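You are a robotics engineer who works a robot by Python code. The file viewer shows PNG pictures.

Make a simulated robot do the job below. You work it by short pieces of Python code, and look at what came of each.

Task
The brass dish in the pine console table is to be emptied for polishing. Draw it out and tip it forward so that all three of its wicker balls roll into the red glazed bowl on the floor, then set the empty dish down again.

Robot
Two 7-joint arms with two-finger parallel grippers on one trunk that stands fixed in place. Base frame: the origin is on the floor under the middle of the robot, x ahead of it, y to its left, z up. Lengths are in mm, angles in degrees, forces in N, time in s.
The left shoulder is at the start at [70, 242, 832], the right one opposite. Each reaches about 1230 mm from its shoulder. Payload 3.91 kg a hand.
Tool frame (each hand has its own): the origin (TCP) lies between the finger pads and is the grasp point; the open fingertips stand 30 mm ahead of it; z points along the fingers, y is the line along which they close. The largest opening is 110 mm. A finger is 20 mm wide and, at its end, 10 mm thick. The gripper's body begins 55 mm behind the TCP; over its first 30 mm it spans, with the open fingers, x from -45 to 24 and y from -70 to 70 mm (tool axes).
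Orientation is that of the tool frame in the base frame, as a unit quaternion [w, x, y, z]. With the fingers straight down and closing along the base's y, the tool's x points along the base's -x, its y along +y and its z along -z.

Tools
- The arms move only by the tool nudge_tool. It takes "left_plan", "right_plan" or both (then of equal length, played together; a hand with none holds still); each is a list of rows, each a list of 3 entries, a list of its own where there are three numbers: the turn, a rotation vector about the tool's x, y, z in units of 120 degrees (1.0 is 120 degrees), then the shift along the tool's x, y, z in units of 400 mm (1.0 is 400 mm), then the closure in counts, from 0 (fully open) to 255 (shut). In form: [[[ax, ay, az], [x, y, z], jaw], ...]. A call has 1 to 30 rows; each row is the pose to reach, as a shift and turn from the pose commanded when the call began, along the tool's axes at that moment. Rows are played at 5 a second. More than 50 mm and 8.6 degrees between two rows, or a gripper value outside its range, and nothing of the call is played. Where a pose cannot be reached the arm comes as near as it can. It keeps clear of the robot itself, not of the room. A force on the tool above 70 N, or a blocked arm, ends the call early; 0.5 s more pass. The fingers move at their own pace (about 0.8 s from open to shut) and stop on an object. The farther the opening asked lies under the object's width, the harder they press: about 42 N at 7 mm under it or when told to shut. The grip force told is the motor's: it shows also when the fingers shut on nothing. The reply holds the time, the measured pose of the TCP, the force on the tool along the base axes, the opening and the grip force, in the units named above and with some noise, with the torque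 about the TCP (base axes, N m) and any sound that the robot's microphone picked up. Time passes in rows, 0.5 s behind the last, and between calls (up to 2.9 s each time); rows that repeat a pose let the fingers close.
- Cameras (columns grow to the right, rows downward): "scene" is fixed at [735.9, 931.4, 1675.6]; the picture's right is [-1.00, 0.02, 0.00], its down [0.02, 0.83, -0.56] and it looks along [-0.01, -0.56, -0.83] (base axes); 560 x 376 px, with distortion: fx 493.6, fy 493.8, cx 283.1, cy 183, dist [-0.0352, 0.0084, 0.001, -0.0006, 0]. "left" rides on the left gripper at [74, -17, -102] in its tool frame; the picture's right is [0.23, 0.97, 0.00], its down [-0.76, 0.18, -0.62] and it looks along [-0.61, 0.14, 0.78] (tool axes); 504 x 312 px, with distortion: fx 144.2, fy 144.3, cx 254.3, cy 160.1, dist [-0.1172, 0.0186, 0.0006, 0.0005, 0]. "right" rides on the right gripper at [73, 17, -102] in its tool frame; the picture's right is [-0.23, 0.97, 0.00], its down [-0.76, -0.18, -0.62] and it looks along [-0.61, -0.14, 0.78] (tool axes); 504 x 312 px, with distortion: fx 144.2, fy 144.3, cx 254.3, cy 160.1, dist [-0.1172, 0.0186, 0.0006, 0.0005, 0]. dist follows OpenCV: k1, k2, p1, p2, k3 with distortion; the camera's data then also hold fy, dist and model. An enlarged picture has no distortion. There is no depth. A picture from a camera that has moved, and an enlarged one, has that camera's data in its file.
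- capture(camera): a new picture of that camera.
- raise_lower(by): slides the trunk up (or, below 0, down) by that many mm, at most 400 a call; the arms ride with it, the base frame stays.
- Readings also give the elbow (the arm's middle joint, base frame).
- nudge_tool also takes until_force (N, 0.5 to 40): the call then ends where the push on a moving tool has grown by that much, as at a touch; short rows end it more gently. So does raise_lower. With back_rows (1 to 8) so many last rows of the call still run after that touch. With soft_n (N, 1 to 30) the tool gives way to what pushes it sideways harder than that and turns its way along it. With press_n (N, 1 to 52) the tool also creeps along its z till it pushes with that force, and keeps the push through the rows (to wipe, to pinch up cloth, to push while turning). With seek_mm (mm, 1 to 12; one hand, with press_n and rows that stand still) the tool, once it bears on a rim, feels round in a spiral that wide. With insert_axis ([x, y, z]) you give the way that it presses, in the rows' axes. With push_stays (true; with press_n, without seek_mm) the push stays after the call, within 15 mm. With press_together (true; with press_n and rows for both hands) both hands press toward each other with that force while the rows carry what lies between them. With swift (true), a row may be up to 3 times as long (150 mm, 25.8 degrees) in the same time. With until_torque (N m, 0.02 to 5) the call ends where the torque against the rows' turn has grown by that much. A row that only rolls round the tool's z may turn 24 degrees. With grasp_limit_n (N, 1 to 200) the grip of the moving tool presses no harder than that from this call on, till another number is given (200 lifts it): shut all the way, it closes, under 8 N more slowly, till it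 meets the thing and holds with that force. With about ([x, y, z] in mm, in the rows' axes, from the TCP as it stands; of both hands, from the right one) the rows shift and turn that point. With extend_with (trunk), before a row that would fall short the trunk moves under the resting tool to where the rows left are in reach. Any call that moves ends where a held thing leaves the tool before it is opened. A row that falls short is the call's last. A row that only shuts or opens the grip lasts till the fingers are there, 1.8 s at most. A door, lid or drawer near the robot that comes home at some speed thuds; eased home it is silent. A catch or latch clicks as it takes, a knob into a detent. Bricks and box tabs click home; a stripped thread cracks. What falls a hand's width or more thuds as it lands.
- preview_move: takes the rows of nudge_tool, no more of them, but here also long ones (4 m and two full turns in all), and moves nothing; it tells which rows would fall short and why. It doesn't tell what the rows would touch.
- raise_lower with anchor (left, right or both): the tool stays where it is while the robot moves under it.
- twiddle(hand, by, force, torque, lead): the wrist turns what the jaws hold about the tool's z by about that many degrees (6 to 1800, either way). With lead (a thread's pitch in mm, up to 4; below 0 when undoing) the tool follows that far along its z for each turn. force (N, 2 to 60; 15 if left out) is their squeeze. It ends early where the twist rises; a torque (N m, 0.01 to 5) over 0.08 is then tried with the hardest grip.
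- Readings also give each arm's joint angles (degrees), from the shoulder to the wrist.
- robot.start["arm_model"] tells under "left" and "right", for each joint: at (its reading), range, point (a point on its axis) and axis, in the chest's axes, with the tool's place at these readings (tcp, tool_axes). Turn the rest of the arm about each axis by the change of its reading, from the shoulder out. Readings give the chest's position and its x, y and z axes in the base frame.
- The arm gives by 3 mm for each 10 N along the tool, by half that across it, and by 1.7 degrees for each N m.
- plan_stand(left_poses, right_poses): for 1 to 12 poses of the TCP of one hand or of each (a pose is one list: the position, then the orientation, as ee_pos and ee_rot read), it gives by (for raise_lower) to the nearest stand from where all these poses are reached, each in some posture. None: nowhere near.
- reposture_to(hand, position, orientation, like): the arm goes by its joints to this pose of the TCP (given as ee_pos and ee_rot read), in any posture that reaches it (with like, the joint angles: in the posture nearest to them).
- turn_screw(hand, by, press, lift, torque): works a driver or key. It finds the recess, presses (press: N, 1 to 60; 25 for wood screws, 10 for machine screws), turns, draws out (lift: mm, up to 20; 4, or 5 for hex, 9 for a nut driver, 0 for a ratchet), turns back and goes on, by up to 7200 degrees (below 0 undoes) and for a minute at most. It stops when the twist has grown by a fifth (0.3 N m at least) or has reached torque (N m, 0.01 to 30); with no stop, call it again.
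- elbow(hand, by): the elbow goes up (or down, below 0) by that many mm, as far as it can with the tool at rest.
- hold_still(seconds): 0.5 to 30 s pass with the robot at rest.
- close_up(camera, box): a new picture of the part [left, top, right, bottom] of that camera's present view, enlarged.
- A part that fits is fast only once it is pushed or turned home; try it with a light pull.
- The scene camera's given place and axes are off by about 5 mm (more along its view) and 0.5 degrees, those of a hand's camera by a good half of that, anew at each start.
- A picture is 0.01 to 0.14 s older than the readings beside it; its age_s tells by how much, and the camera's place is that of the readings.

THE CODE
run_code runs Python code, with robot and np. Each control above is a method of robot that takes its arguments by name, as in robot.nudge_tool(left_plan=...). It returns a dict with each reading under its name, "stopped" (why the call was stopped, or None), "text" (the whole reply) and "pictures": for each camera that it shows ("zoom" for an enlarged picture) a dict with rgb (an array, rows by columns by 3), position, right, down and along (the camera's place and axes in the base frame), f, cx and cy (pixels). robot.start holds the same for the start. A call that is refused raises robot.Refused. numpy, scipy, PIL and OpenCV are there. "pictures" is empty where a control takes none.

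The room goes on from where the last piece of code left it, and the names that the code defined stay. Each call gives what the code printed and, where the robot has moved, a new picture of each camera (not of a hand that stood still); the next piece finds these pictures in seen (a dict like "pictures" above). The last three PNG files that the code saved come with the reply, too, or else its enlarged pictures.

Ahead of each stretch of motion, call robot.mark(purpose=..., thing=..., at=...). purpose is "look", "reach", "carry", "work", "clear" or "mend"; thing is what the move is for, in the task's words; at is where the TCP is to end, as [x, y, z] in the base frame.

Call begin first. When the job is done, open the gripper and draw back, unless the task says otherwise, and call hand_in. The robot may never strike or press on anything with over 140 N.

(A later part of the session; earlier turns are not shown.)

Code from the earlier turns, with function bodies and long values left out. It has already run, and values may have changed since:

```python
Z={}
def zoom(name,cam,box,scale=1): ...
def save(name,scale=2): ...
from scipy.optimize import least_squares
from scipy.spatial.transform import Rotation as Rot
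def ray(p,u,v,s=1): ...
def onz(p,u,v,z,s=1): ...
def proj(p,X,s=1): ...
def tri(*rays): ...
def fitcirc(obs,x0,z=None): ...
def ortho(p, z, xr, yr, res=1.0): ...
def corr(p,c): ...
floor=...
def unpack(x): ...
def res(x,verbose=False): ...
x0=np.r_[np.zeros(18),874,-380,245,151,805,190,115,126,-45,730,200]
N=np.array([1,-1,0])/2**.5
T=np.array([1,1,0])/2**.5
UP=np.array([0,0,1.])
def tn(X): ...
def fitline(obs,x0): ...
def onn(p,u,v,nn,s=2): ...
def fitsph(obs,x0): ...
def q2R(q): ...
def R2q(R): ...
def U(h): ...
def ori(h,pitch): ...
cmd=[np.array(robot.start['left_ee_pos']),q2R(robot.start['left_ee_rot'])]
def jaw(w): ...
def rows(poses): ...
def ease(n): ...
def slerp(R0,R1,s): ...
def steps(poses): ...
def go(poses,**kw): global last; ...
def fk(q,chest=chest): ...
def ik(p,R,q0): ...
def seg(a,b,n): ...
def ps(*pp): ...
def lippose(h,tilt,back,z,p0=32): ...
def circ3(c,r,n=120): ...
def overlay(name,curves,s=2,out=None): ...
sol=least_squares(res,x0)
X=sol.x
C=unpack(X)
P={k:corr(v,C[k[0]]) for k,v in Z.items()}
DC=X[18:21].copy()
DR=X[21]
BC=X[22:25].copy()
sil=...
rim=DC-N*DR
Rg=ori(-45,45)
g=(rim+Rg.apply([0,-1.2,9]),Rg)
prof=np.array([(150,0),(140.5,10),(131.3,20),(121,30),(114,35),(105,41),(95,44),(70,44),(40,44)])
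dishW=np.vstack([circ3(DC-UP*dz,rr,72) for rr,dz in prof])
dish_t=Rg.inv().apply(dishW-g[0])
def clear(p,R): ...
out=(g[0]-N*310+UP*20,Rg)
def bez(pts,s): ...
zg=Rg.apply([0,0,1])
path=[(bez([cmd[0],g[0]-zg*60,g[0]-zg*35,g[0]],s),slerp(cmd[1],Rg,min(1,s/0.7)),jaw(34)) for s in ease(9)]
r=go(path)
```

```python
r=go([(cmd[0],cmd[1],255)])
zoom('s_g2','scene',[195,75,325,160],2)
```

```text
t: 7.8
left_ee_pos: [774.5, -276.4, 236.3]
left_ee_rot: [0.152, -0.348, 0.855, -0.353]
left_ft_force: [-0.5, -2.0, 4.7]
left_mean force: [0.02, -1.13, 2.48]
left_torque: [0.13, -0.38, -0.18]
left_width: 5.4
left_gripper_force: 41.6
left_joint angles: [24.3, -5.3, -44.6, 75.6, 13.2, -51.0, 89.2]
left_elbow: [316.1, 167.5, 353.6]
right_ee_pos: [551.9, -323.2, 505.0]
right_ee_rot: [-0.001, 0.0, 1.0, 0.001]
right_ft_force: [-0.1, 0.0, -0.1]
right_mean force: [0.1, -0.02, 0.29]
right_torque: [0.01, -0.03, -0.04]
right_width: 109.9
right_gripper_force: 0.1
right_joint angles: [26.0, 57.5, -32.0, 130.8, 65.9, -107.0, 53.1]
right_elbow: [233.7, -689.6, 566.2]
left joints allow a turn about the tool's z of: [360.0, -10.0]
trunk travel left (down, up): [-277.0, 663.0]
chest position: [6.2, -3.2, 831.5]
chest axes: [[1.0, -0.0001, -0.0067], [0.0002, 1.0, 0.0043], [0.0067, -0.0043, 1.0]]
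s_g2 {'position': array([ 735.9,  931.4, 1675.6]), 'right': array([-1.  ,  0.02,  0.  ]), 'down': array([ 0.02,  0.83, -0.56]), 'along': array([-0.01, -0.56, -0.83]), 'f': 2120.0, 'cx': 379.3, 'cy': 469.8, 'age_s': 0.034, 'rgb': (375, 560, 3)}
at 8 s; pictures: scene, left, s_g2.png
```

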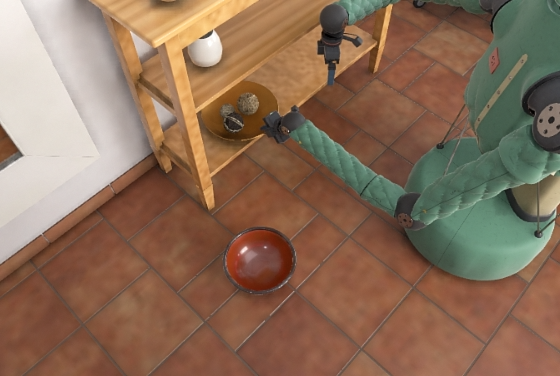

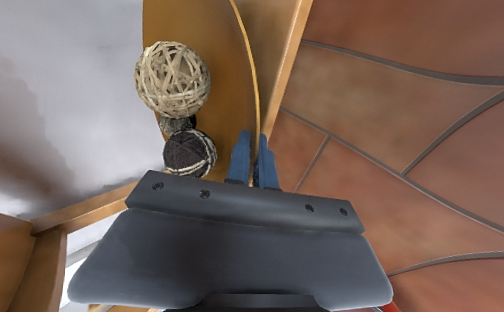

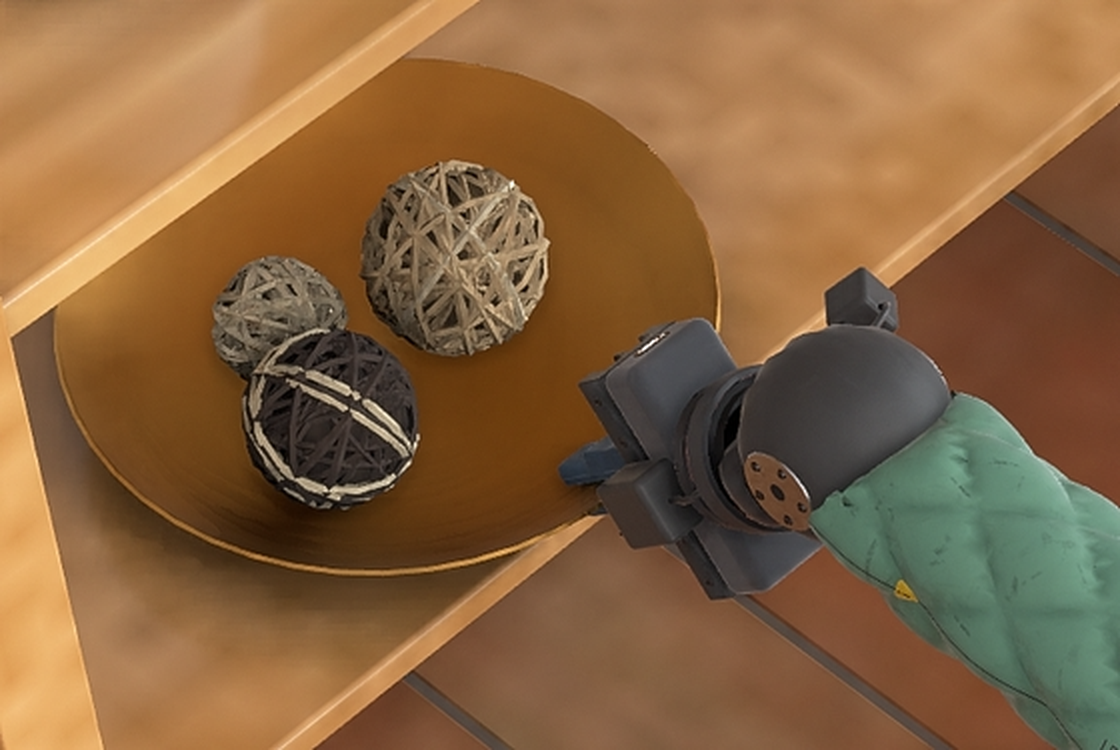

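```python
zoom('l_g2','left',[120,0,300,200],2)
zoom('s_g3','scene',[195,75,325,160],2)
```

```text
l_g2 {'position': array([ 678.3, -286.1,  319.5]), 'right': array([-0.64,  0.33, -0.69]), 'down': array([0.14, 0.94, 0.32]), 'along': array([ 0.76,  0.11, -0.64]), 'f': 186.1, 'cx': 323.9, 'cy': 254.5, 'age_s': 0.022, 'rgb': (313, 504, 3)}
s_g3 {'position': array([ 735.9,  931.4, 1675.6]), 'right': array([-1.  ,  0.02,  0.  ]), 'down': array([ 0.02,  0.83, -0.56]), 'along': array([-0.01, -0.56, -0.83]), 'f': 2120.0, 'cx': 379.3, 'cy': 469.8, 'age_s': 0.034, 'rgb': (375, 560, 3)}
at 8 s; pictures: l_g2.png, s_g3.png
```

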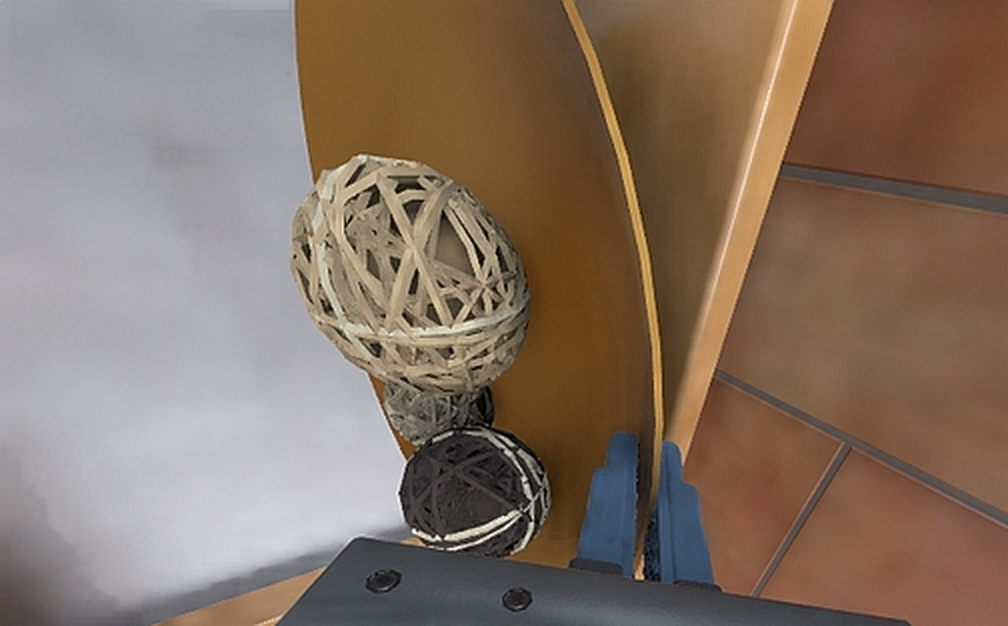

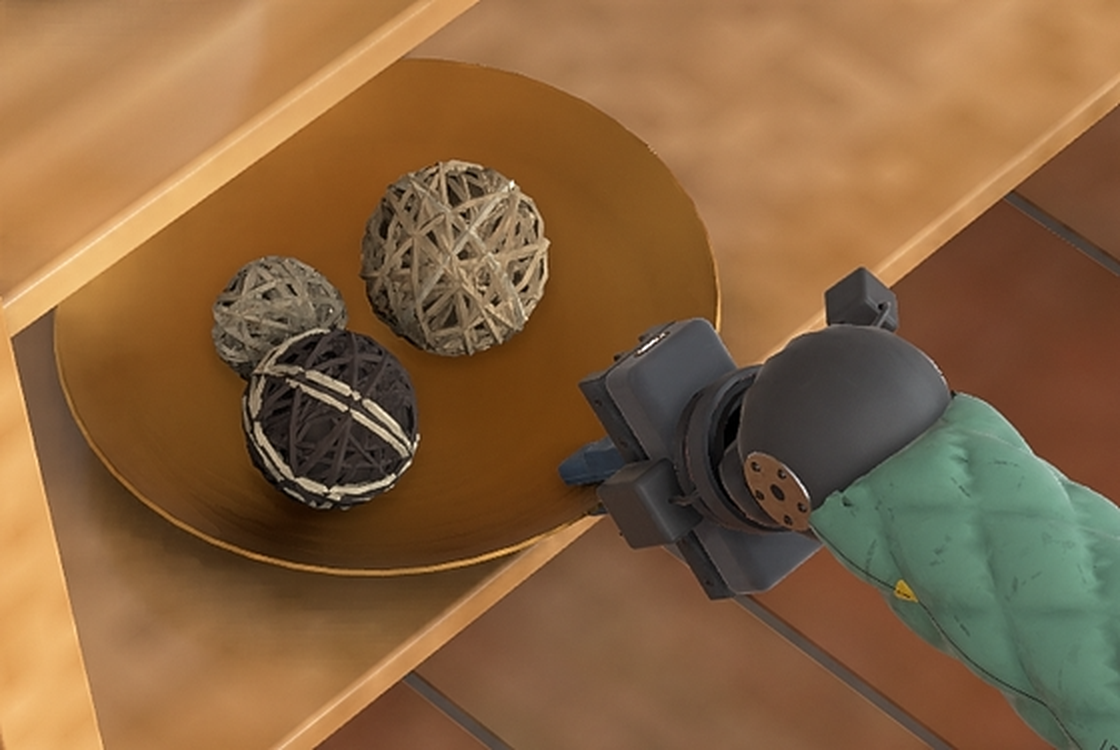

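```python
def fitdish(obs,c0,n0=UP):
    rs=[ray(corr(Z[k],C[k[0]]),u,v,2) for k,pts in obs for u,v in pts]
    a=np.cross(n0,[1,0.3,0]);a/=np.linalg.norm(a);b=np.cross(n0,a)
    ang=np.linspace(0,2*np.pi,3000)
    def nn(x):
        n=n0+a*x[3]+b*x[4];return n/np.linalg.norm(n)
    def f(x):
        n=nn(x);out=[]
        for o,d in rs:
            Q=o+d*((x[:3]-o)@n)/(d@n);e=Q-x[:3];rr=np.linalg.norm(e);tg=np.cross(n,e/rr);m=np.cross(d,tg);m/=np.linalg.norm(m)
            out.append((rr-150)*abs(m@e/rr))
        return out
    s=least_squares(f,np.r_[c0,0,0],x_scale=[1,1,1,.01,.01]);return s.x[:3],nn(s.x),s.fun
c,n,e=fitdish([('s_g3',[(410,57),(480,65),(570,95),(650,146),(700,212),(720,300),(560,530),(480,561),(380,576),(280,566),(190,535),(120,482),(70,405),(54,335)]),
('l_g2',[(294,0),(299,90),(312,175),(370,380),(407,457),(574,0),(605,80),(630,165),(650,270),(661,350),(664,430),(655,510)])],DC)
print(c,tn(n),np.degrees(np.arcsin(tn(n)[:2])),e)
```

```text
[ 875.97 -367.37  245.9 ] [-0.03  0.03  1.  ] [-1.53  1.81] [-0.08 -0.6  -1.2  -0.1   0.07 -0.71 -0.56 -0.31  0.06 -0.11  0.48 -0.38 -1.2  -0.68  0.07  0.46  0.56  0.9  -1.31 -0.34 -0.09  0.05 -0.2   0.18
  0.35 -0.18]
at 8 s; pictures: none, as the robot has not moved
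```

```python
gcmd=(cmd[0].copy(),cmd[1]);gmeas=(np.array(r['left_ee_pos']),q2R(r['left_ee_rot']))
tgt=cmd[0]+UP*25-N*12
robot.mark(purpose='carry',thing='brass dish',at=[float(v) for v in tgt])
path=[(bez([cmd[0],cmd[0]+UP*20,tgt],s),cmd[1],255) for s in ease(6)]
r=go(path)
zoom('l_g4','left',[120,0,300,200],2)
zoom('s_g4','scene',[195,75,325,160],2)
```

```text
t: 10.2
left_ee_pos: [764.8, -266.1, 260.1]
left_ee_rot: [0.145, -0.354, 0.853, -0.354]
left_ft_force: [0.2, -0.3, -4.6]
left_torque: [0.38, 0.53, 0.02]
left_width: 5.2
left_gripper_force: 41.5
left_joint angles: [23.4, -4.4, -43.9, 80.1, 13.4, -54.6, 89.7]
left_elbow: [307.0, 177.0, 349.8]
right_ee_pos: [552.0, -323.1, 505.1]
right_ee_rot: [-0.001, -0.001, 1.0, 0.001]
right_ft_force: [-0.1, -0.4, 0.0]
right_torque: [-0.04, -0.01, -0.03]
right_width: 109.9
right_gripper_force: 0.0
right_joint angles: [26.0, 57.5, -31.9, 130.9, 65.9, -107.1, 53.2]
right_elbow: [232.5, -687.1, 570.8]
left joints allow a turn about the tool's z of: [360.0, -10.0]
trunk travel left (down, up): [-277.0, 663.0]
chest position: [5.2, -3.7, 831.0]
chest axes: [[1.0, 0.0001, -0.0075], [0.0, 1.0, 0.0045], [0.0075, -0.0045, 1.0]]
l_g4 {'position': array([ 668. , -277.4,  345. ]), 'right': array([-0.65,  0.33, -0.69]), 'down': array([0.14, 0.94, 0.31]), 'along': array([ 0.75,  0.11, -0.65]), 'f': 186.1, 'cx': 323.9, 'cy': 254.5, 'age_s': 0.038, 'rgb': (313, 504, 3)}
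s_g4 {'position': array([ 735.9,  931.4, 1675.6]), 'right': array([-1.  ,  0.02,  0.  ]), 'down': array([ 0.02,  0.83, -0.56]), 'along': array([-0.01, -0.56, -0.83]), 'f': 2120.0, 'cx': 379.3, 'cy': 469.8, 'age_s': 0.049, 'rgb': (375, 560, 3)}
at 10 s; pictures: scene, left, l_g4.png, s_g4.png
```

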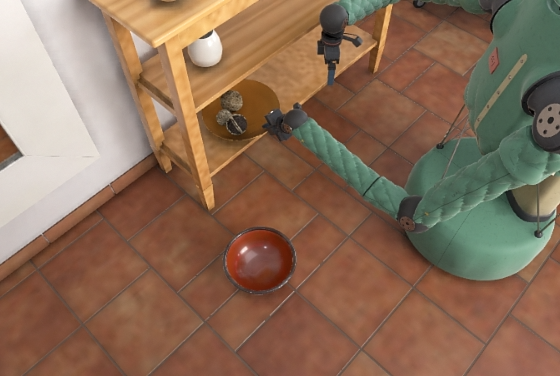

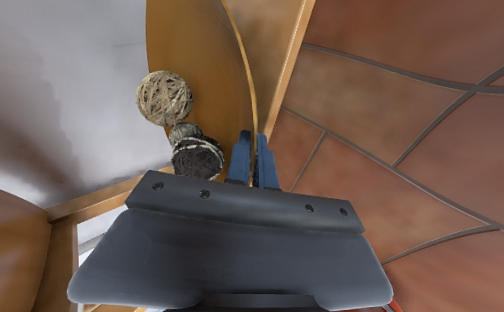

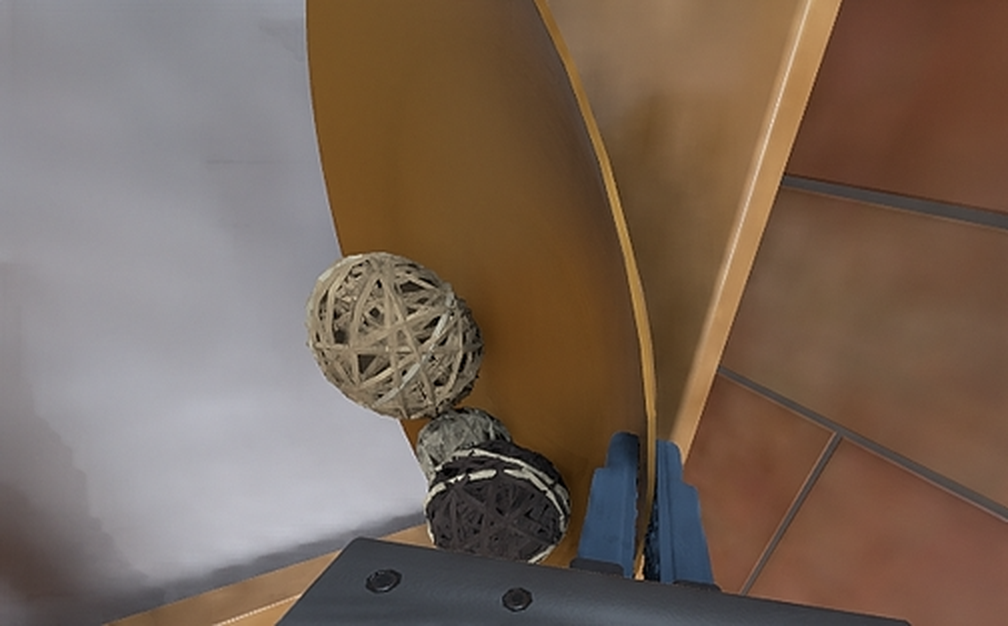

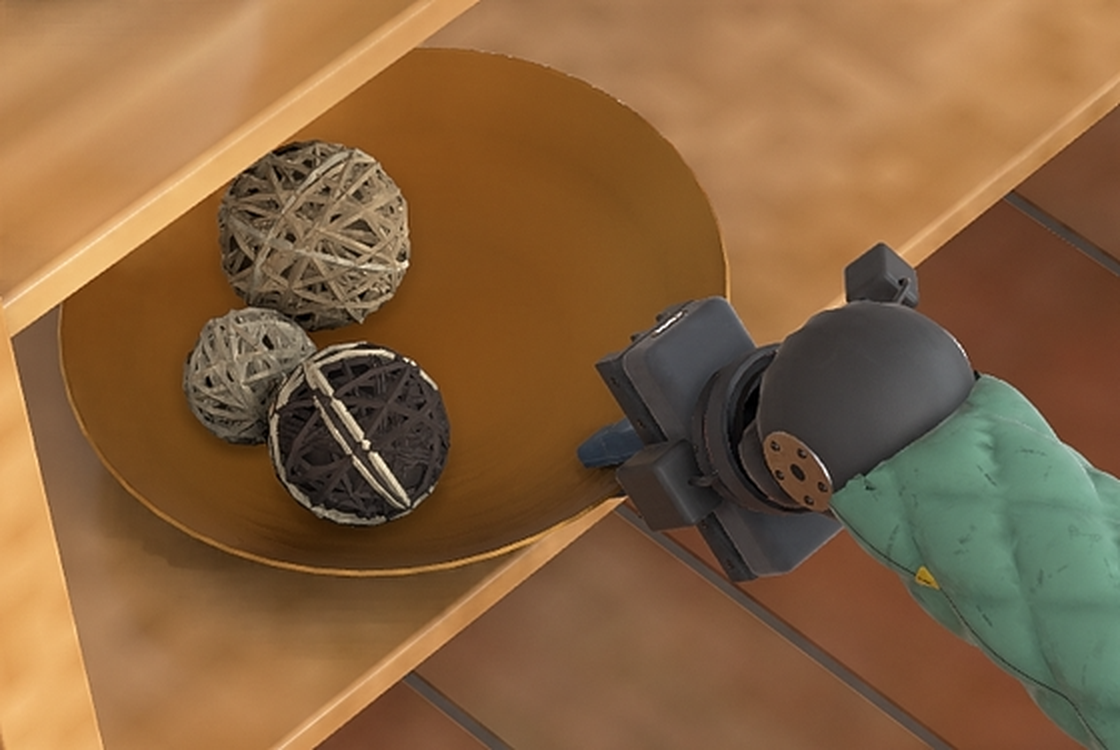

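```python
c,n,e=fitdish([('s_g4',[(422,47),(500,53),(580,78),(650,125),(705,195),(729,285),(560,524),(480,559),(380,576),(280,567),(190,536),(120,481),(75,410),(58,335)]),
('l_g4',[(306,0),(311,90),(324,175),(342,255),(402,422),(426,478),(546,0),(582,85),(612,175),(638,270),(654,350),(657,430),(653,505)])],DC)
print(c,tn(c),np.degrees(np.arcsin(tn(n)[:2])),e)
def dishpts(c,n):
    ax=np.cross(UP,n);Rr=Rot.from_rotvec(ax/np.linalg.norm(ax)*np.arccos(n[2]))
    return c+Rr.apply(dishW-DC)
print(dishpts(c,n)[:,2].min())
```

```text
[ 872.13 -355.11  263.67] [867.79 365.59 263.67] [-0.6   3.97] [-1.48 -0.63 -0.24 -0.99 -1.05 -0.41 -2.04 -0.53  0.25  0.16  0.68 -0.48 -1.43 -0.99  1.4   0.95  0.53  0.35 -1.5   0.54  0.31 -0.09 -0.26  0.25
  0.99  0.19 -0.15]
213.12941173239483
at 10 s; pictures: none, as the robot has not moved
```

```python
def sethold(c,n):
    global c_t,D_t,dish_t
    # dish frame: x from the grip to the far lip, z the dish's normal; held relative to the commanded tool pose
    x=c-np.array(last['left_ee_pos']);x-=n*(x@n);x/=np.linalg.norm(x)
    D=Rot.from_matrix(np.c_[x,np.cross(n,x),n])
    c_t=cmd[1].inv().apply(c-cmd[0]);D_t=cmd[1].inv()*D;dish_t=c_t+D_t.apply(dishW-DC)
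    return D
def Dori(h,tilt): return Rot.from_euler('ZY',[h,tilt],degrees=True)
def tool(c,D):
    R=D*D_t.inv();return (c-R.apply(c_t),R,255)
def lipc(h,tilt,back,z,side=0):
    D=Dori(h,tilt);return np.r_[BC[:2],z]-U(h)*back+U(h+90)*side-D.apply([150,0,0]),D
def arc(pts,ss):
    u=np.linspace(0,1,400);Q=np.array([bez(pts,a) for a in u]);l=np.r_[0,np.cumsum(np.linalg.norm(np.diff(Q,axis=0),axis=1))]
    return [bez(pts,np.interp(s*l[-1],l,u)) for s in ss]
def sm(s,a,b):
    x=np.clip((s-a)/(b-a),0,1);return x*x*(3-2*x)
D0=sethold(c,n);print(D0.as_euler('ZYX',degrees=True))
H=-10
c1,D1=lipc(H,5,50,190)
ss=ease(28);cs=arc([c,N*540+T*355+UP*280,N*430+T*420+UP*275,c1],ss)
e0=D0.as_euler('ZYX',degrees=True)
path=[tool(cc,Rot.from_euler('ZYX',[e0[0]+(H-e0[0])*sm(s,0.25,1),e0[1]+(5-e0[1])*s,e0[2]*(1-sm(s,0,0.4))],degrees=True)) for cc,s in zip(cs,ss)]
print(steps(path),robot.preview_move(left_plan=rows(path))['text'])
legd=[];shd=[]
for p,R,j in path:
    W=p+R.apply(dish_t);legd.append(np.min(np.hypot(W@N-748,W@T-622)));m=W@N>755;shd.append(W[m,2].min()-197 if m.any() else 999)
print(min(legd),min(shd),min(clear(*a[:2]) for a in path),path[-1][0])
assert min(legd)>60 and min(shd)>12
robot.mark(purpose='carry',thing='brass dish',at=[float(v) for v in path[-1][0]])
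r=go(path)
zoom('l_c','left',[120,0,300,200],2)
zoom('s_c','scene',[215,185,385,310],2)
```

```text
[-39.76  -0.23  -4.01]
(np.float64(35.70299006569327), np.float64(3.2565973823151118)) every row is in reach
106.68501657398913 16.235918492102684 48.611303679407825 [470.5  254.23 212.81]
t: 16.1
left_ee_pos: [472.6, 254.4, 212.5]
left_ee_rot: [0.225, -0.562, 0.756, -0.251]
left_ft_force: [1.2, 0.5, -5.1]
left_torque: [0.12, 0.66, 0.02]
left_width: 5.2
left_gripper_force: 42.0
left_joint angles: [-22.6, 34.7, -19.4, 124.7, 4.4, -53.2, 112.4]
left_elbow: [-74.3, 542.3, 399.5]
right_ee_pos: [552.0, -322.9, 505.1]
right_ee_rot: [-0.001, -0.001, 1.0, 0.001]
right_ft_force: [0.2, 0.0, -0.3]
right_torque: [0.01, 0.02, 0.0]
right_width: 109.9
right_gripper_force: 0.1
right_joint angles: [25.9, 57.6, -31.9, 130.5, 66.0, -106.8, 52.8]
right_elbow: [233.4, -684.3, 566.2]
left joints allow a turn about the tool's z of: [360.0, -90.0]
trunk travel left (down, up): [-277.0, 663.0]
chest position: [3.2, -1.3, 830.0]
chest axes: [[1.0, 0.0, -0.0044], [0.0, 1.0, 0.0008], [0.0044, -0.0008, 1.0]]
l_c {'position': array([402.2, 189.6, 296.3]), 'right': array([-0.78,  0.02, -0.63]), 'down': array([-0.31,  0.85,  0.42]), 'along': array([ 0.54,  0.52, -0.66]), 'f': 186.1, 'cx': 323.9, 'cy': 254.5, 'age_s': 0.034, 'rgb': (313, 504, 3)}
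s_c {'position': array([ 735.9,  931.4, 1675.6]), 'right': array([-1.  ,  0.02,  0.  ]), 'down': array([ 0.02,  0.83, -0.56]), 'along': array([-0.01, -0.56, -0.83]), 'f': 1478.4, 'cx': 228.8, 'cy': -6.1, 'age_s': 0.046, 'rgb': (375, 560, 3)}
at 16 s; pictures: scene, left, l_c.png, s_c.png
```

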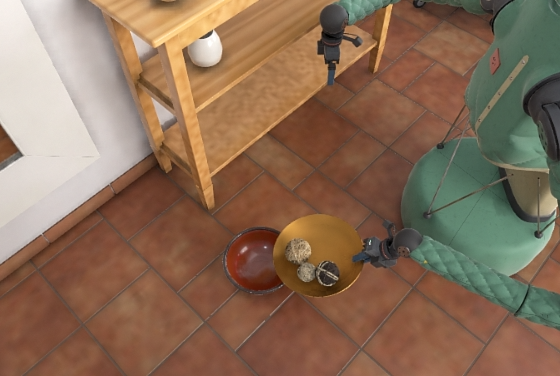

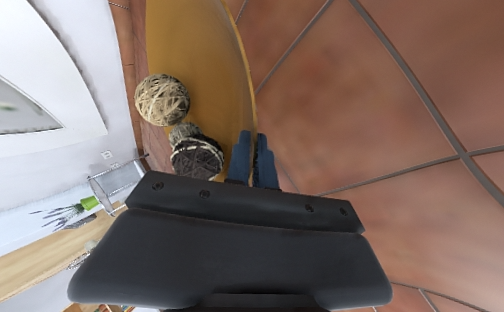

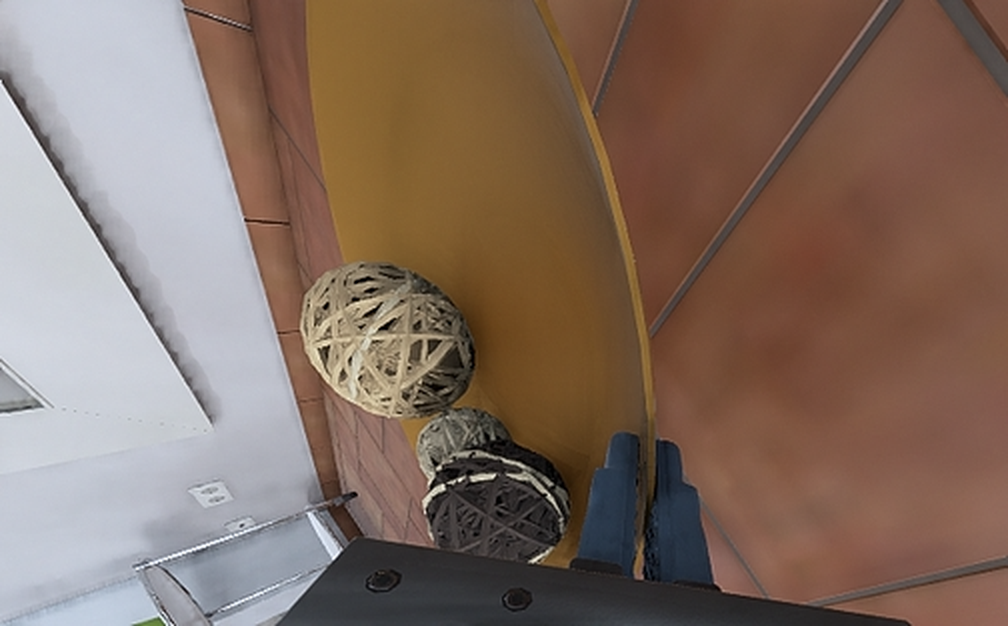

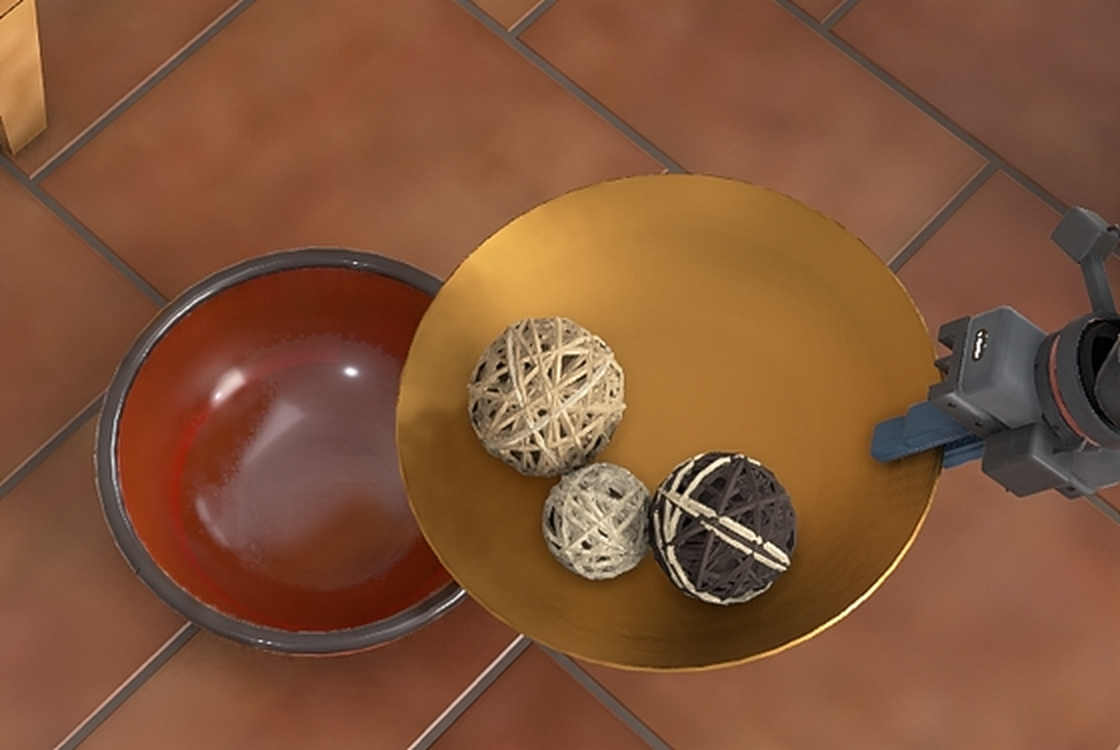

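```python
c,n,e=fitdish([('s_c',[(670,173),(760,186),(840,222),(905,285),(935,345),(925,520),(880,585),(800,645),(670,672),(560,654),(470,598),(415,515),(396,425),(410,340),(460,264),(550,200)]),
('l_c',[(306,0),(311,90),(324,175),(342,255),(402,422),(426,478),(546,0),(582,85),(612,175),(638,270),(654,350),(657,430),(653,505)])],c1)
print(c,c1,n,D1.apply(UP),e)
for t,z in [(5,190),(12,160),(20,135),(28,120),(35,110),(40,105),(45,102),(50,100),(56,100)]:
    print(t,z,[round(clear(*tool(*lipc(H,t,b,z))[:2])) for b in (35,45,55,65)])
```

```text
[609.09 229.81 202.03] [608.42 229.79 203.07] [ 0.1  -0.01  1.  ] [ 0.09 -0.02  1.  ] [-0.16 -0.47  0.56  0.7   0.05 -0.25 -0.36  0.47 -0.81  0.44  0.83 -0.54 -0.25  1.05  0.   -0.36  0.06  0.04  0.    0.18 -1.11  0.94 -0.29 -0.39
 -0.37  0.26  1.03  0.25 -0.17]
5 190 [49, 49, 48, 48]
12 160 [28, 27, 26, 26]
20 135 [13, 11, 10, 9]
28 120 [9, 6, 4, 2]
35 110 [8, 5, 1, 0]
40 105 [9, 6, 2, 0]
45 102 [12, 8, 4, 2]
50 100 [16, 12, 7, 5]
56 100 [23, 18, 14, 10]
at 16 s; pictures: none, as the robot has not moved
```

```python
from scipy.interpolate import PchipInterpolator
zf=PchipInterpolator([5,12,20,28,35,40,45,50,56,66],[190,163,143,130,121,115,110,106,104,104])
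bf=PchipInterpolator([5,28,66],[50,42,42])
def pourpose(t,side=0): return tool(*lipc(H,t,float(bf(t)),float(zf(t)),side))
full=[pourpose(t) for t in np.linspace(7,62,28)]
print(robot.preview_move(left_plan=rows(full))['text'],[round(clear(*a[:2])) for a in full])
path=[pourpose(5+23*s) for s in ease(18)]
robot.mark(purpose='work',thing='brass dish',at=[float(v) for v in pourpose(56)[0]])
r=go(path)
zoom('l_p1','left',[120,0,300,200],2)
zoom('s_p1','scene',[215,185,385,310],2)
```

```text
every row is in reach [42, 36, 32, 28, 25, 22, 20, 19, 18, 17, 17, 16, 16, 16, 16, 16, 16, 16, 16, 17, 17, 18, 20, 21, 23, 25, 28, 30]
t: 20.6
left_ee_pos: [512.2, 246.9, 262.1]
left_ee_rot: [0.093, -0.591, 0.794, -0.108]
left_ft_force: [-0.4, -0.9, -4.5]
left_torque: [0.06, 0.57, 0.0]
left_width: 5.0
left_gripper_force: 41.7
left_joint angles: [-7.2, 34.6, -22.1, 125.4, 22.3, -86.3, 109.3]
left_elbow: [48.6, 537.3, 375.9]
right_ee_pos: [552.0, -323.0, 505.2]
right_ee_rot: [-0.001, -0.001, 1.0, 0.001]
right_ft_force: [0.1, -0.9, -0.5]
right_torque: [-0.02, 0.0, -0.01]
right_width: 109.9
right_gripper_force: 0.1
right_joint angles: [25.8, 57.6, -31.8, 130.6, 66.1, -106.8, 52.9]
right_elbow: [232.5, -686.7, 567.9]
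left joints allow a turn about the tool's z of: [350.0, -90.0]
trunk travel left (down, up): [-277.0, 663.0]
chest position: [3.4, -0.9, 829.8]
chest axes: [[1.0, 0.0, -0.0053], [0.0, 1.0, 0.0009], [0.0053, -0.0009, 1.0]]
l_p1 {'position': array([477.9, 175.3, 363.5]), 'right': array([-0.96,  0.05, -0.28]), 'down': array([-0.12,  0.82,  0.56]), 'along': array([ 0.26,  0.57, -0.78]), 'f': 186.1, 'cx': 323.9, 'cy': 254.5, 'age_s': 0.048, 'rgb': (313, 504, 3)}
s_p1 {'position': array([ 735.9,  931.4, 1675.6]), 'right': array([-1.  ,  0.02,  0.  ]), 'down': array([ 0.02,  0.83, -0.56]), 'along': array([-0.01, -0.56, -0.83]), 'f': 1478.4, 'cx': 228.8, 'cy': -6.1, 'age_s': 0.027, 'rgb': (375, 560, 3)}
at 21 s; pictures: scene, left, l_p1.png, s_p1.png
```

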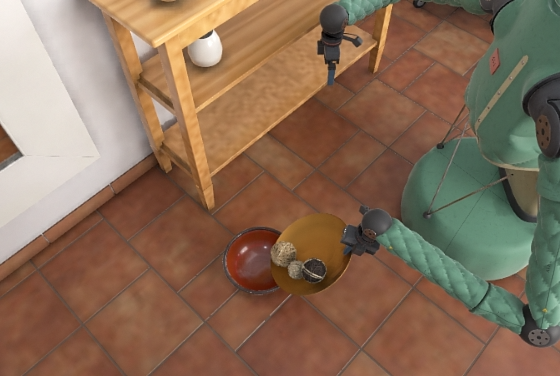

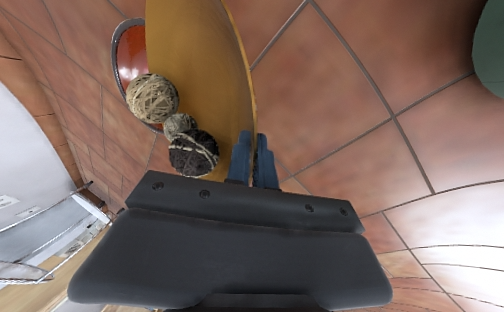

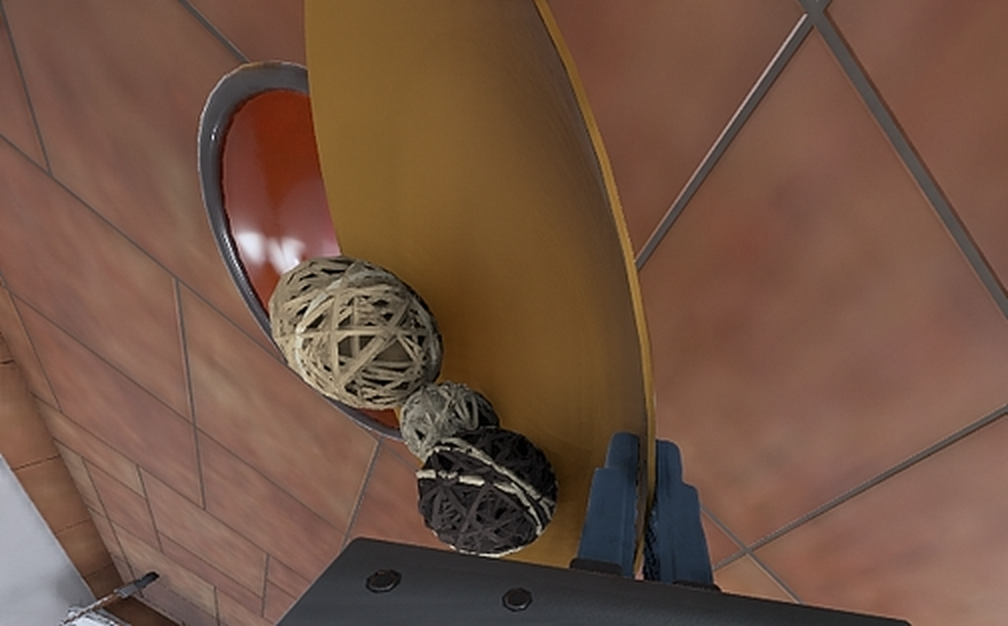

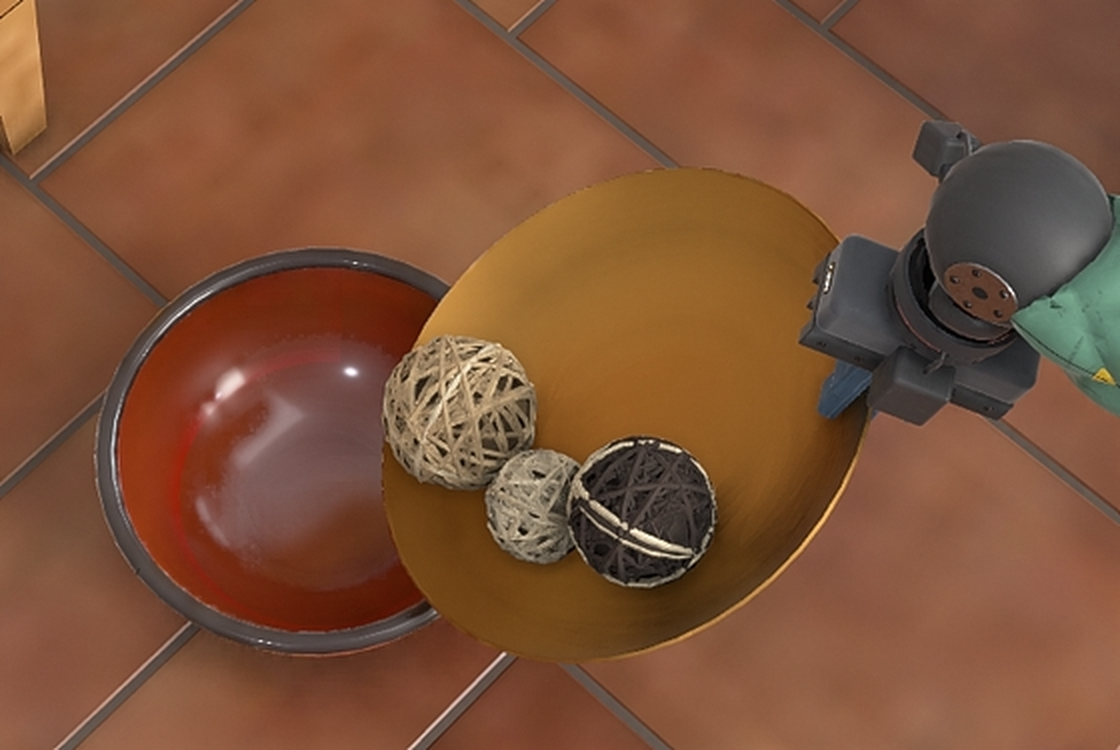

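```python
P={k:corr(v,C[k[0]]) for k,v in Z.items()}
c2,D2=lipc(H,28,42,130)
c,n,e=fitdish([('s_p1',[(690,167),(770,187),(833,236),(858,452),(820,525),(750,598),(660,649),(570,663),(480,646),(420,590),(386,510),(420,332),(470,260),(540,208),(610,178)]),
('l_p1',[(304,0),(310,90),(323,175),(341,255),(547,0),(583,85),(613,175),(638,270),(654,350),(657,430),(653,505)])],c2,D2.apply(UP))
print(c,c2,n,D2.apply(UP),e)
b1=fitsph([(P['s_p1'],[(458,335),(537,412),(465,490),(383,412),(516,360),(406,467)]),(P['l_p1'],[(269,318),(335,256),(442,345),(378,410),(305,383),(410,283)])],[720,210,170,44])
b2=fitsph([(P['s_p1'],[(540,448),(485,505),(542,564),(502,547),(502,466)]),(P['l_p1'],[(401,425),(448,382),(498,425),(485,396)])],[680,270,170,32])
b3=fitsph([(P['s_p1'],[(642,436),(718,512),(642,588),(567,512),(695,459),(695,565)]),(P['l_p1'],[(416,492),(483,427),(557,497),(492,556),(535,448),(440,538)])],[620,290,200,40])
B=[]
for b in (b1,b2,b3):
    q=D2.inv().apply(b[0][:3]-c);B.append(q);print(b[0],q,np.hypot(*q[:2]),np.degrees(np.arctan2(q[1],q[0])),np.abs(b[1]).max())
```

```text
[635.83 222.85 196.89] [633.03 225.45 200.42] [ 0.46 -0.08  0.88] [ 0.46 -0.08  0.88] [-0.31 -1.25 -1.24 -0.84 -0.59 -0.71  0.01 -0.67  1.22 -1.6  -1.91 -1.14  1.11 -0.15 -0.47  0.57  0.19  0.19  0.52 -0.22 -0.39 -0.37  0.1   1.01
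  0.42  0.44]
[722.46 210.74 165.9   43.47] [91.74  3.11 13.68] 91.7899049227187 1.943977678124651 2.0349819945351655
[679.56 268.35 165.67  30.66] [ 45.71  52.4  -11.05] 69.53445553657365 48.89962636461657 0.9030193724034525
[627.2  290.84 205.89  39.26] [-22.15  65.46  -1.58] 69.105587113806 108.69295024825367 1.1346934928273313
at 21 s; pictures: none, as the robot has not moved
```

```python
import time
def cr(a,b): return np.stack([a[...,1]*b[...,2]-a[...,2]*b[...,1],a[...,2]*b[...,0]-a[...,0]*b[...,2],a[...,0]*b[...,1]-a[...,1]*b[...,0]],-1)
def nrm(a): return np.sqrt((a*a).sum(-1))
def model(plans,M=40,seed=0,Tend=8.0,dt=5e-4):
    # plans: functions t-> (tilt,spin,back,z,side); frame: bowl centre, x along the pour
    rng=np.random.default_rng(seed);K=len(plans);S=K*M
    rep=lambda a:np.tile(a,(K,)+(1,)*(a.ndim-1))
    rad=np.array([.0435,.031,.0393]);m=rep((rad[None]/.04)**rng.uniform(2,3,(M,1)))
    I=m*rad**2*rep(rng.choice([.4,.66],(M,1)));mu=rep(rng.uniform(.4,1,(M,1,1)));rf=rep(rng.uniform(.0002,.0015,(M,1)));ze=rep(rng.uniform(.22,.7,(M,1,1)))
    w0=500.
    dp=np.array([(0,-41.5),(75,-41.5),(122,-22),(150,0)])/1e3;dp=rep(np.repeat(dp[None],M,0)+np.array([0,0,1,0])[None,:,None]*np.c_[rng.uniform(-.006,.002,M),rng.uniform(-.006,0,M)][:,None])
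    bp=np.array([(0,10),(50,10),(88,30),(110,62),(121,100),(128,100)])/1e3;bp=rep(np.repeat(bp[None],M,0)+np.array([1,1,1,.5,0,0])[None,:,None]*np.c_[np.zeros(M),rng.uniform(-.004,.008,M)][:,None])
    ts=np.arange(0,Tend+.1,.05);CC=[];RR=[]
    for f in plans:
        v=np.array([f(t) for t in ts]);tt=np.arange(0,Tend+2*dt,dt);v=np.array([np.interp(tt,ts,v[:,i]) for i in range(5)]).T
        Rt=Rot.from_euler('Y',v[:,0:1],degrees=True);CC.append((np.c_[-v[:,2],v[:,4],v[:,3]]-Rt.apply([150,0,0]))/1e3);RR.append((Rt*Rot.from_euler('Z',v[:,1:2],degrees=True)).as_matrix())
    CC=np.array(CC);RR=np.array(RR)
    loc=rep(np.array(B)[None]/1e3+rng.normal(0,.0005,(M,3,3)))
    x=np.repeat(CC[:,0],M,0)[:,None]+loc@np.repeat(RR[:,0],M,0).transpose(0,2,1);v=np.zeros_like(x);w=np.zeros_like(x)
    def prof(q,pp):
        rr=np.hypot(q[...,0],q[...,1])+1e-9;p2=np.stack([rr,q[...,2]],-1)[:,:,None];a=pp[:,None,:-1];d=pp[:,None,1:]-a
        s=np.clip(((p2-a)*d).sum(-1)/(d*d).sum(-1),0,1);e=p2-a-s[...,None]*d;l=nrm(e)+1e-12;e=e/l[...,None]
        return rad[None,:,None]-l,np.stack([e[...,0]*(q[...,0]/rr)[...,None],e[...,0]*(q[...,1]/rr)[...,None],e[...,1]],-1)
    oth=np.array([[1,2],[0,2],[0,1]]);sp=np.zeros((S,3,10,3));me=np.concatenate([np.repeat(m[...,None],8,2),1/(1/m[...,None]+1/m[:,oth])],2)
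    vex=np.zeros((S,3));tex=np.zeros((S,3));lost=np.zeros((S,3),bool)
    for i in range(int(Tend/dt)):
        c=np.repeat(CC[:,i],M,0)[:,None];R=np.repeat(RR[:,i],M,0);q=(x-c)@R
        vd=(np.repeat(CC[:,i+1],M,0)[:,None]+q@np.repeat(RR[:,i+1],M,0).transpose(0,2,1)-x)/dt
        p1,n1=prof(q,dp);n1=n1@R.transpose(0,2,1)[:,None];p2,n2=prof(x,bp)
        d=x[:,:,None]-x[:,oth];l=nrm(d);n3=d/l[...,None];p3=rad[:,None]+rad[oth]-l
        pen=np.concatenate([p1,p2,p3],2);n=np.concatenate([n1,n2,n3],2)
        vr=v[:,:,None]-cr(w[:,:,None],n)*rad[None,:,None,None];vr[:,:,:3]-=vd[:,:,None];vr[:,:,8:]-=v[:,oth]+cr(w[:,oth],n3)*rad[oth][None,:,:,None]
        vn=(vr*n).sum(-1);vt=vr-vn[...,None]*n;fn=np.maximum(me*(w0*w0*pen-2*ze*w0*vn),0)*(pen>0)
        sp+=vt*dt;sp-=(sp*n).sum(-1)[...,None]*n;ft=-me[...,None]*.28*(w0*w0*sp+w0*vt);k=np.minimum(1,mu*fn/(nrm(ft)+1e-12))[...,None];ft*=k;sp*=k
        v+=dt*((fn[...,None]*n+ft).sum(2)/m[...,None]-[0,0,9.81]);w+=dt*(-cr(n,ft).sum(2)*rad[None,:,None])/I[...,None]
        wn=nrm(w)+1e-12;w*=np.maximum(0,1-dt*rf*fn.sum(2)/I/wn)[...,None]
        if i*dt<.3: v*=.97;w*=.97
        lost|=x[...,2]<.02;v[lost]=0;x+=v*dt
        on=(p1>0).any(2);vex=np.where(on,nrm(v),vex);tex=np.where(on,i*dt,tex)
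    return [(lost[k*M:(k+1)*M].sum(0),np.median(vex[k*M:(k+1)*M],0),np.median(tex[k*M:(k+1)*M],0),(tex[k*M:(k+1)*M]>Tend-.1).sum(0)) for k in range(K)]
def mk(spin,back,dz=0,side=0):
    def f(t):
        s=sm(t,.4,2.4);ti=28+24*np.clip((t-2.4)/4.5,0,1);return ti,spin*s,42+(back-42)*s,float(zf(ti))+dz*s,side*s
    return f
opts=[(0,42,0),(0,65,4),(-30,42,0),(-30,60,3),(-50,55,2),(25,55,2)]
t0=time.time()
for o,x in zip(opts,model([mk(*o) for o in opts],M=24)): print(o,x)
print(time.time()-t0)
```

```text
(0, 42, 0) (array([0, 0, 0]), array([0.53, 0.38, 0.54]), array([5.2 , 5.78, 5.75]), array([1, 5, 5]))
(0, 65, 4) (array([0, 0, 0]), array([0.53, 0.51, 0.61]), array([5.2 , 5.47, 5.55]), array([1, 1, 2]))
(-30, 42, 0) (array([0, 0, 0]), array([0.55, 0.46, 0.55]), array([5.17, 5.5 , 5.26]), array([1, 0, 4]))
(-30, 60, 3) (array([0, 0, 0]), array([0.55, 0.46, 0.57]), array([5.08, 5.46, 5.11]), array([0, 0, 0]))
(-50, 55, 2) (array([0, 0, 0]), array([0.56, 0.45, 0.56]), array([5.73, 5.79, 5.4 ]), array([3, 1, 1]))
(25, 55, 2) (array([0, 0, 0]), array([0.54, 0.51, 0.61]), array([5.3 , 5.46, 5.61]), array([1, 1, 2]))
20.774373769760132
at 21 s; pictures: none, as the robot has not moved
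```

```python
def mk2(back,dz,side=0):
    def f(t):
        s=sm(t,.4,2.4);ti=28+25*np.clip((t-.4)/6,0,1);return ti,0,42+(back-42)*s,float(zf(ti))+dz*s,side*s
    return f
opts=[(42,0),(55,4),(65,6),(75,9)]
for o,x in zip(opts,model([mk2(*o) for o in opts],M=100,seed=1,Tend=7.6)): print(o,x)
```

```text
(42, 0) (array([0, 0, 0]), array([0.53, 0.47, 0.59]), array([4.06, 4.33, 4.45]), array([2, 6, 2]))
(55, 4) (array([0, 0, 1]), array([0.53, 0.49, 0.6 ]), array([4.08, 4.16, 4.26]), array([2, 1, 2]))
(65, 6) (array([0, 0, 0]), array([0.54, 0.5 , 0.6 ]), array([4.04, 4.16, 4.26]), array([1, 0, 3]))
(75, 9) (array([0, 0, 0]), array([0.53, 0.5 , 0.6 ]), array([4.01, 4.16, 4.26]), array([0, 0, 0]))
at 21 s; pictures: none, as the robot has not moved
```

```python
def pourpose(t):
    s=sm(t,28,40);return tool(*lipc(H,t,42+14*s,float(zf(t))+5*s))
u=np.minimum(1,np.minimum(np.arange(1,31),np.arange(30,0,-1))/3);u=np.cumsum(u)/u.sum()
path=[pourpose(28+22*s) for s in u]
print(robot.preview_move(left_plan=rows(path))['text'],[round(clear(*a[:2])) for a in path])
robot.mark(purpose='work',thing='brass dish',at=[float(v) for v in path[-1][0]])
r=go(path)
zoom('l_p2','left',[90,0,300,200],2)
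zoom('s_p2','scene',[205,185,375,310],2)
```

```text
every row is in reach [16, 16, 16, 16, 16, 16, 16, 16, 16, 16, 16, 16, 16, 16, 15, 15, 15, 15, 15, 15, 16, 16, 16, 16, 16, 16, 16, 17, 17, 17]
t: 27.1
left_ee_pos: [566.0, 237.5, 331.2]
left_ee_rot: [-0.038, -0.596, 0.802, 0.027]
left_ft_force: [0.2, -0.4, -4.0]
left_torque: [0.03, 0.32, 0.02]
left_width: 5.0
left_gripper_force: 42.0
left_joint angles: [19.8, 43.1, -40.3, 118.6, 50.2, -104.2, 123.2]
left_elbow: [235.2, 593.0, 453.5]
right_ee_pos: [552.0, -322.9, 505.4]
right_ee_rot: [-0.001, -0.001, 1.0, 0.0]
right_ft_force: [0.2, 0.3, 0.7]
right_torque: [-0.01, 0.01, -0.03]
right_width: 109.9
right_gripper_force: 0.1
right_joint angles: [25.8, 57.7, -31.8, 130.7, 66.0, -106.7, 52.9]
right_elbow: [230.1, -688.6, 572.0]
left joints allow a turn about the tool's z of: [310.0, -60.0]
trunk travel left (down, up): [-277.0, 663.0]
chest position: [6.2, 0.0, 831.7]
chest axes: [[1.0, 0.0, -0.0066], [0.0, 1.0, 0.0007], [0.0066, -0.0007, 1.0]]
l_p2 {'position': array([571. , 160. , 432.4]), 'right': array([-0.99,  0.06,  0.09]), 'down': array([0.11, 0.78, 0.62]), 'along': array([-0.03,  0.62, -0.78]), 'f': 185.6, 'cx': 346.4, 'cy': 251.7, 'age_s': 0.028, 'rgb': (313, 504, 3)}
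s_p2 {'position': array([ 735.9,  931.4, 1675.6]), 'right': array([-1.  ,  0.02,  0.  ]), 'down': array([ 0.02,  0.83, -0.56]), 'along': array([-0.01, -0.56, -0.83]), 'f': 1479.4, 'cx': 259.1, 'cy': -6.1, 'age_s': 0.04, 'rgb': (375, 560, 3)}
at 27 s; pictures: scene, left, l_p2.png, s_p2.png
```

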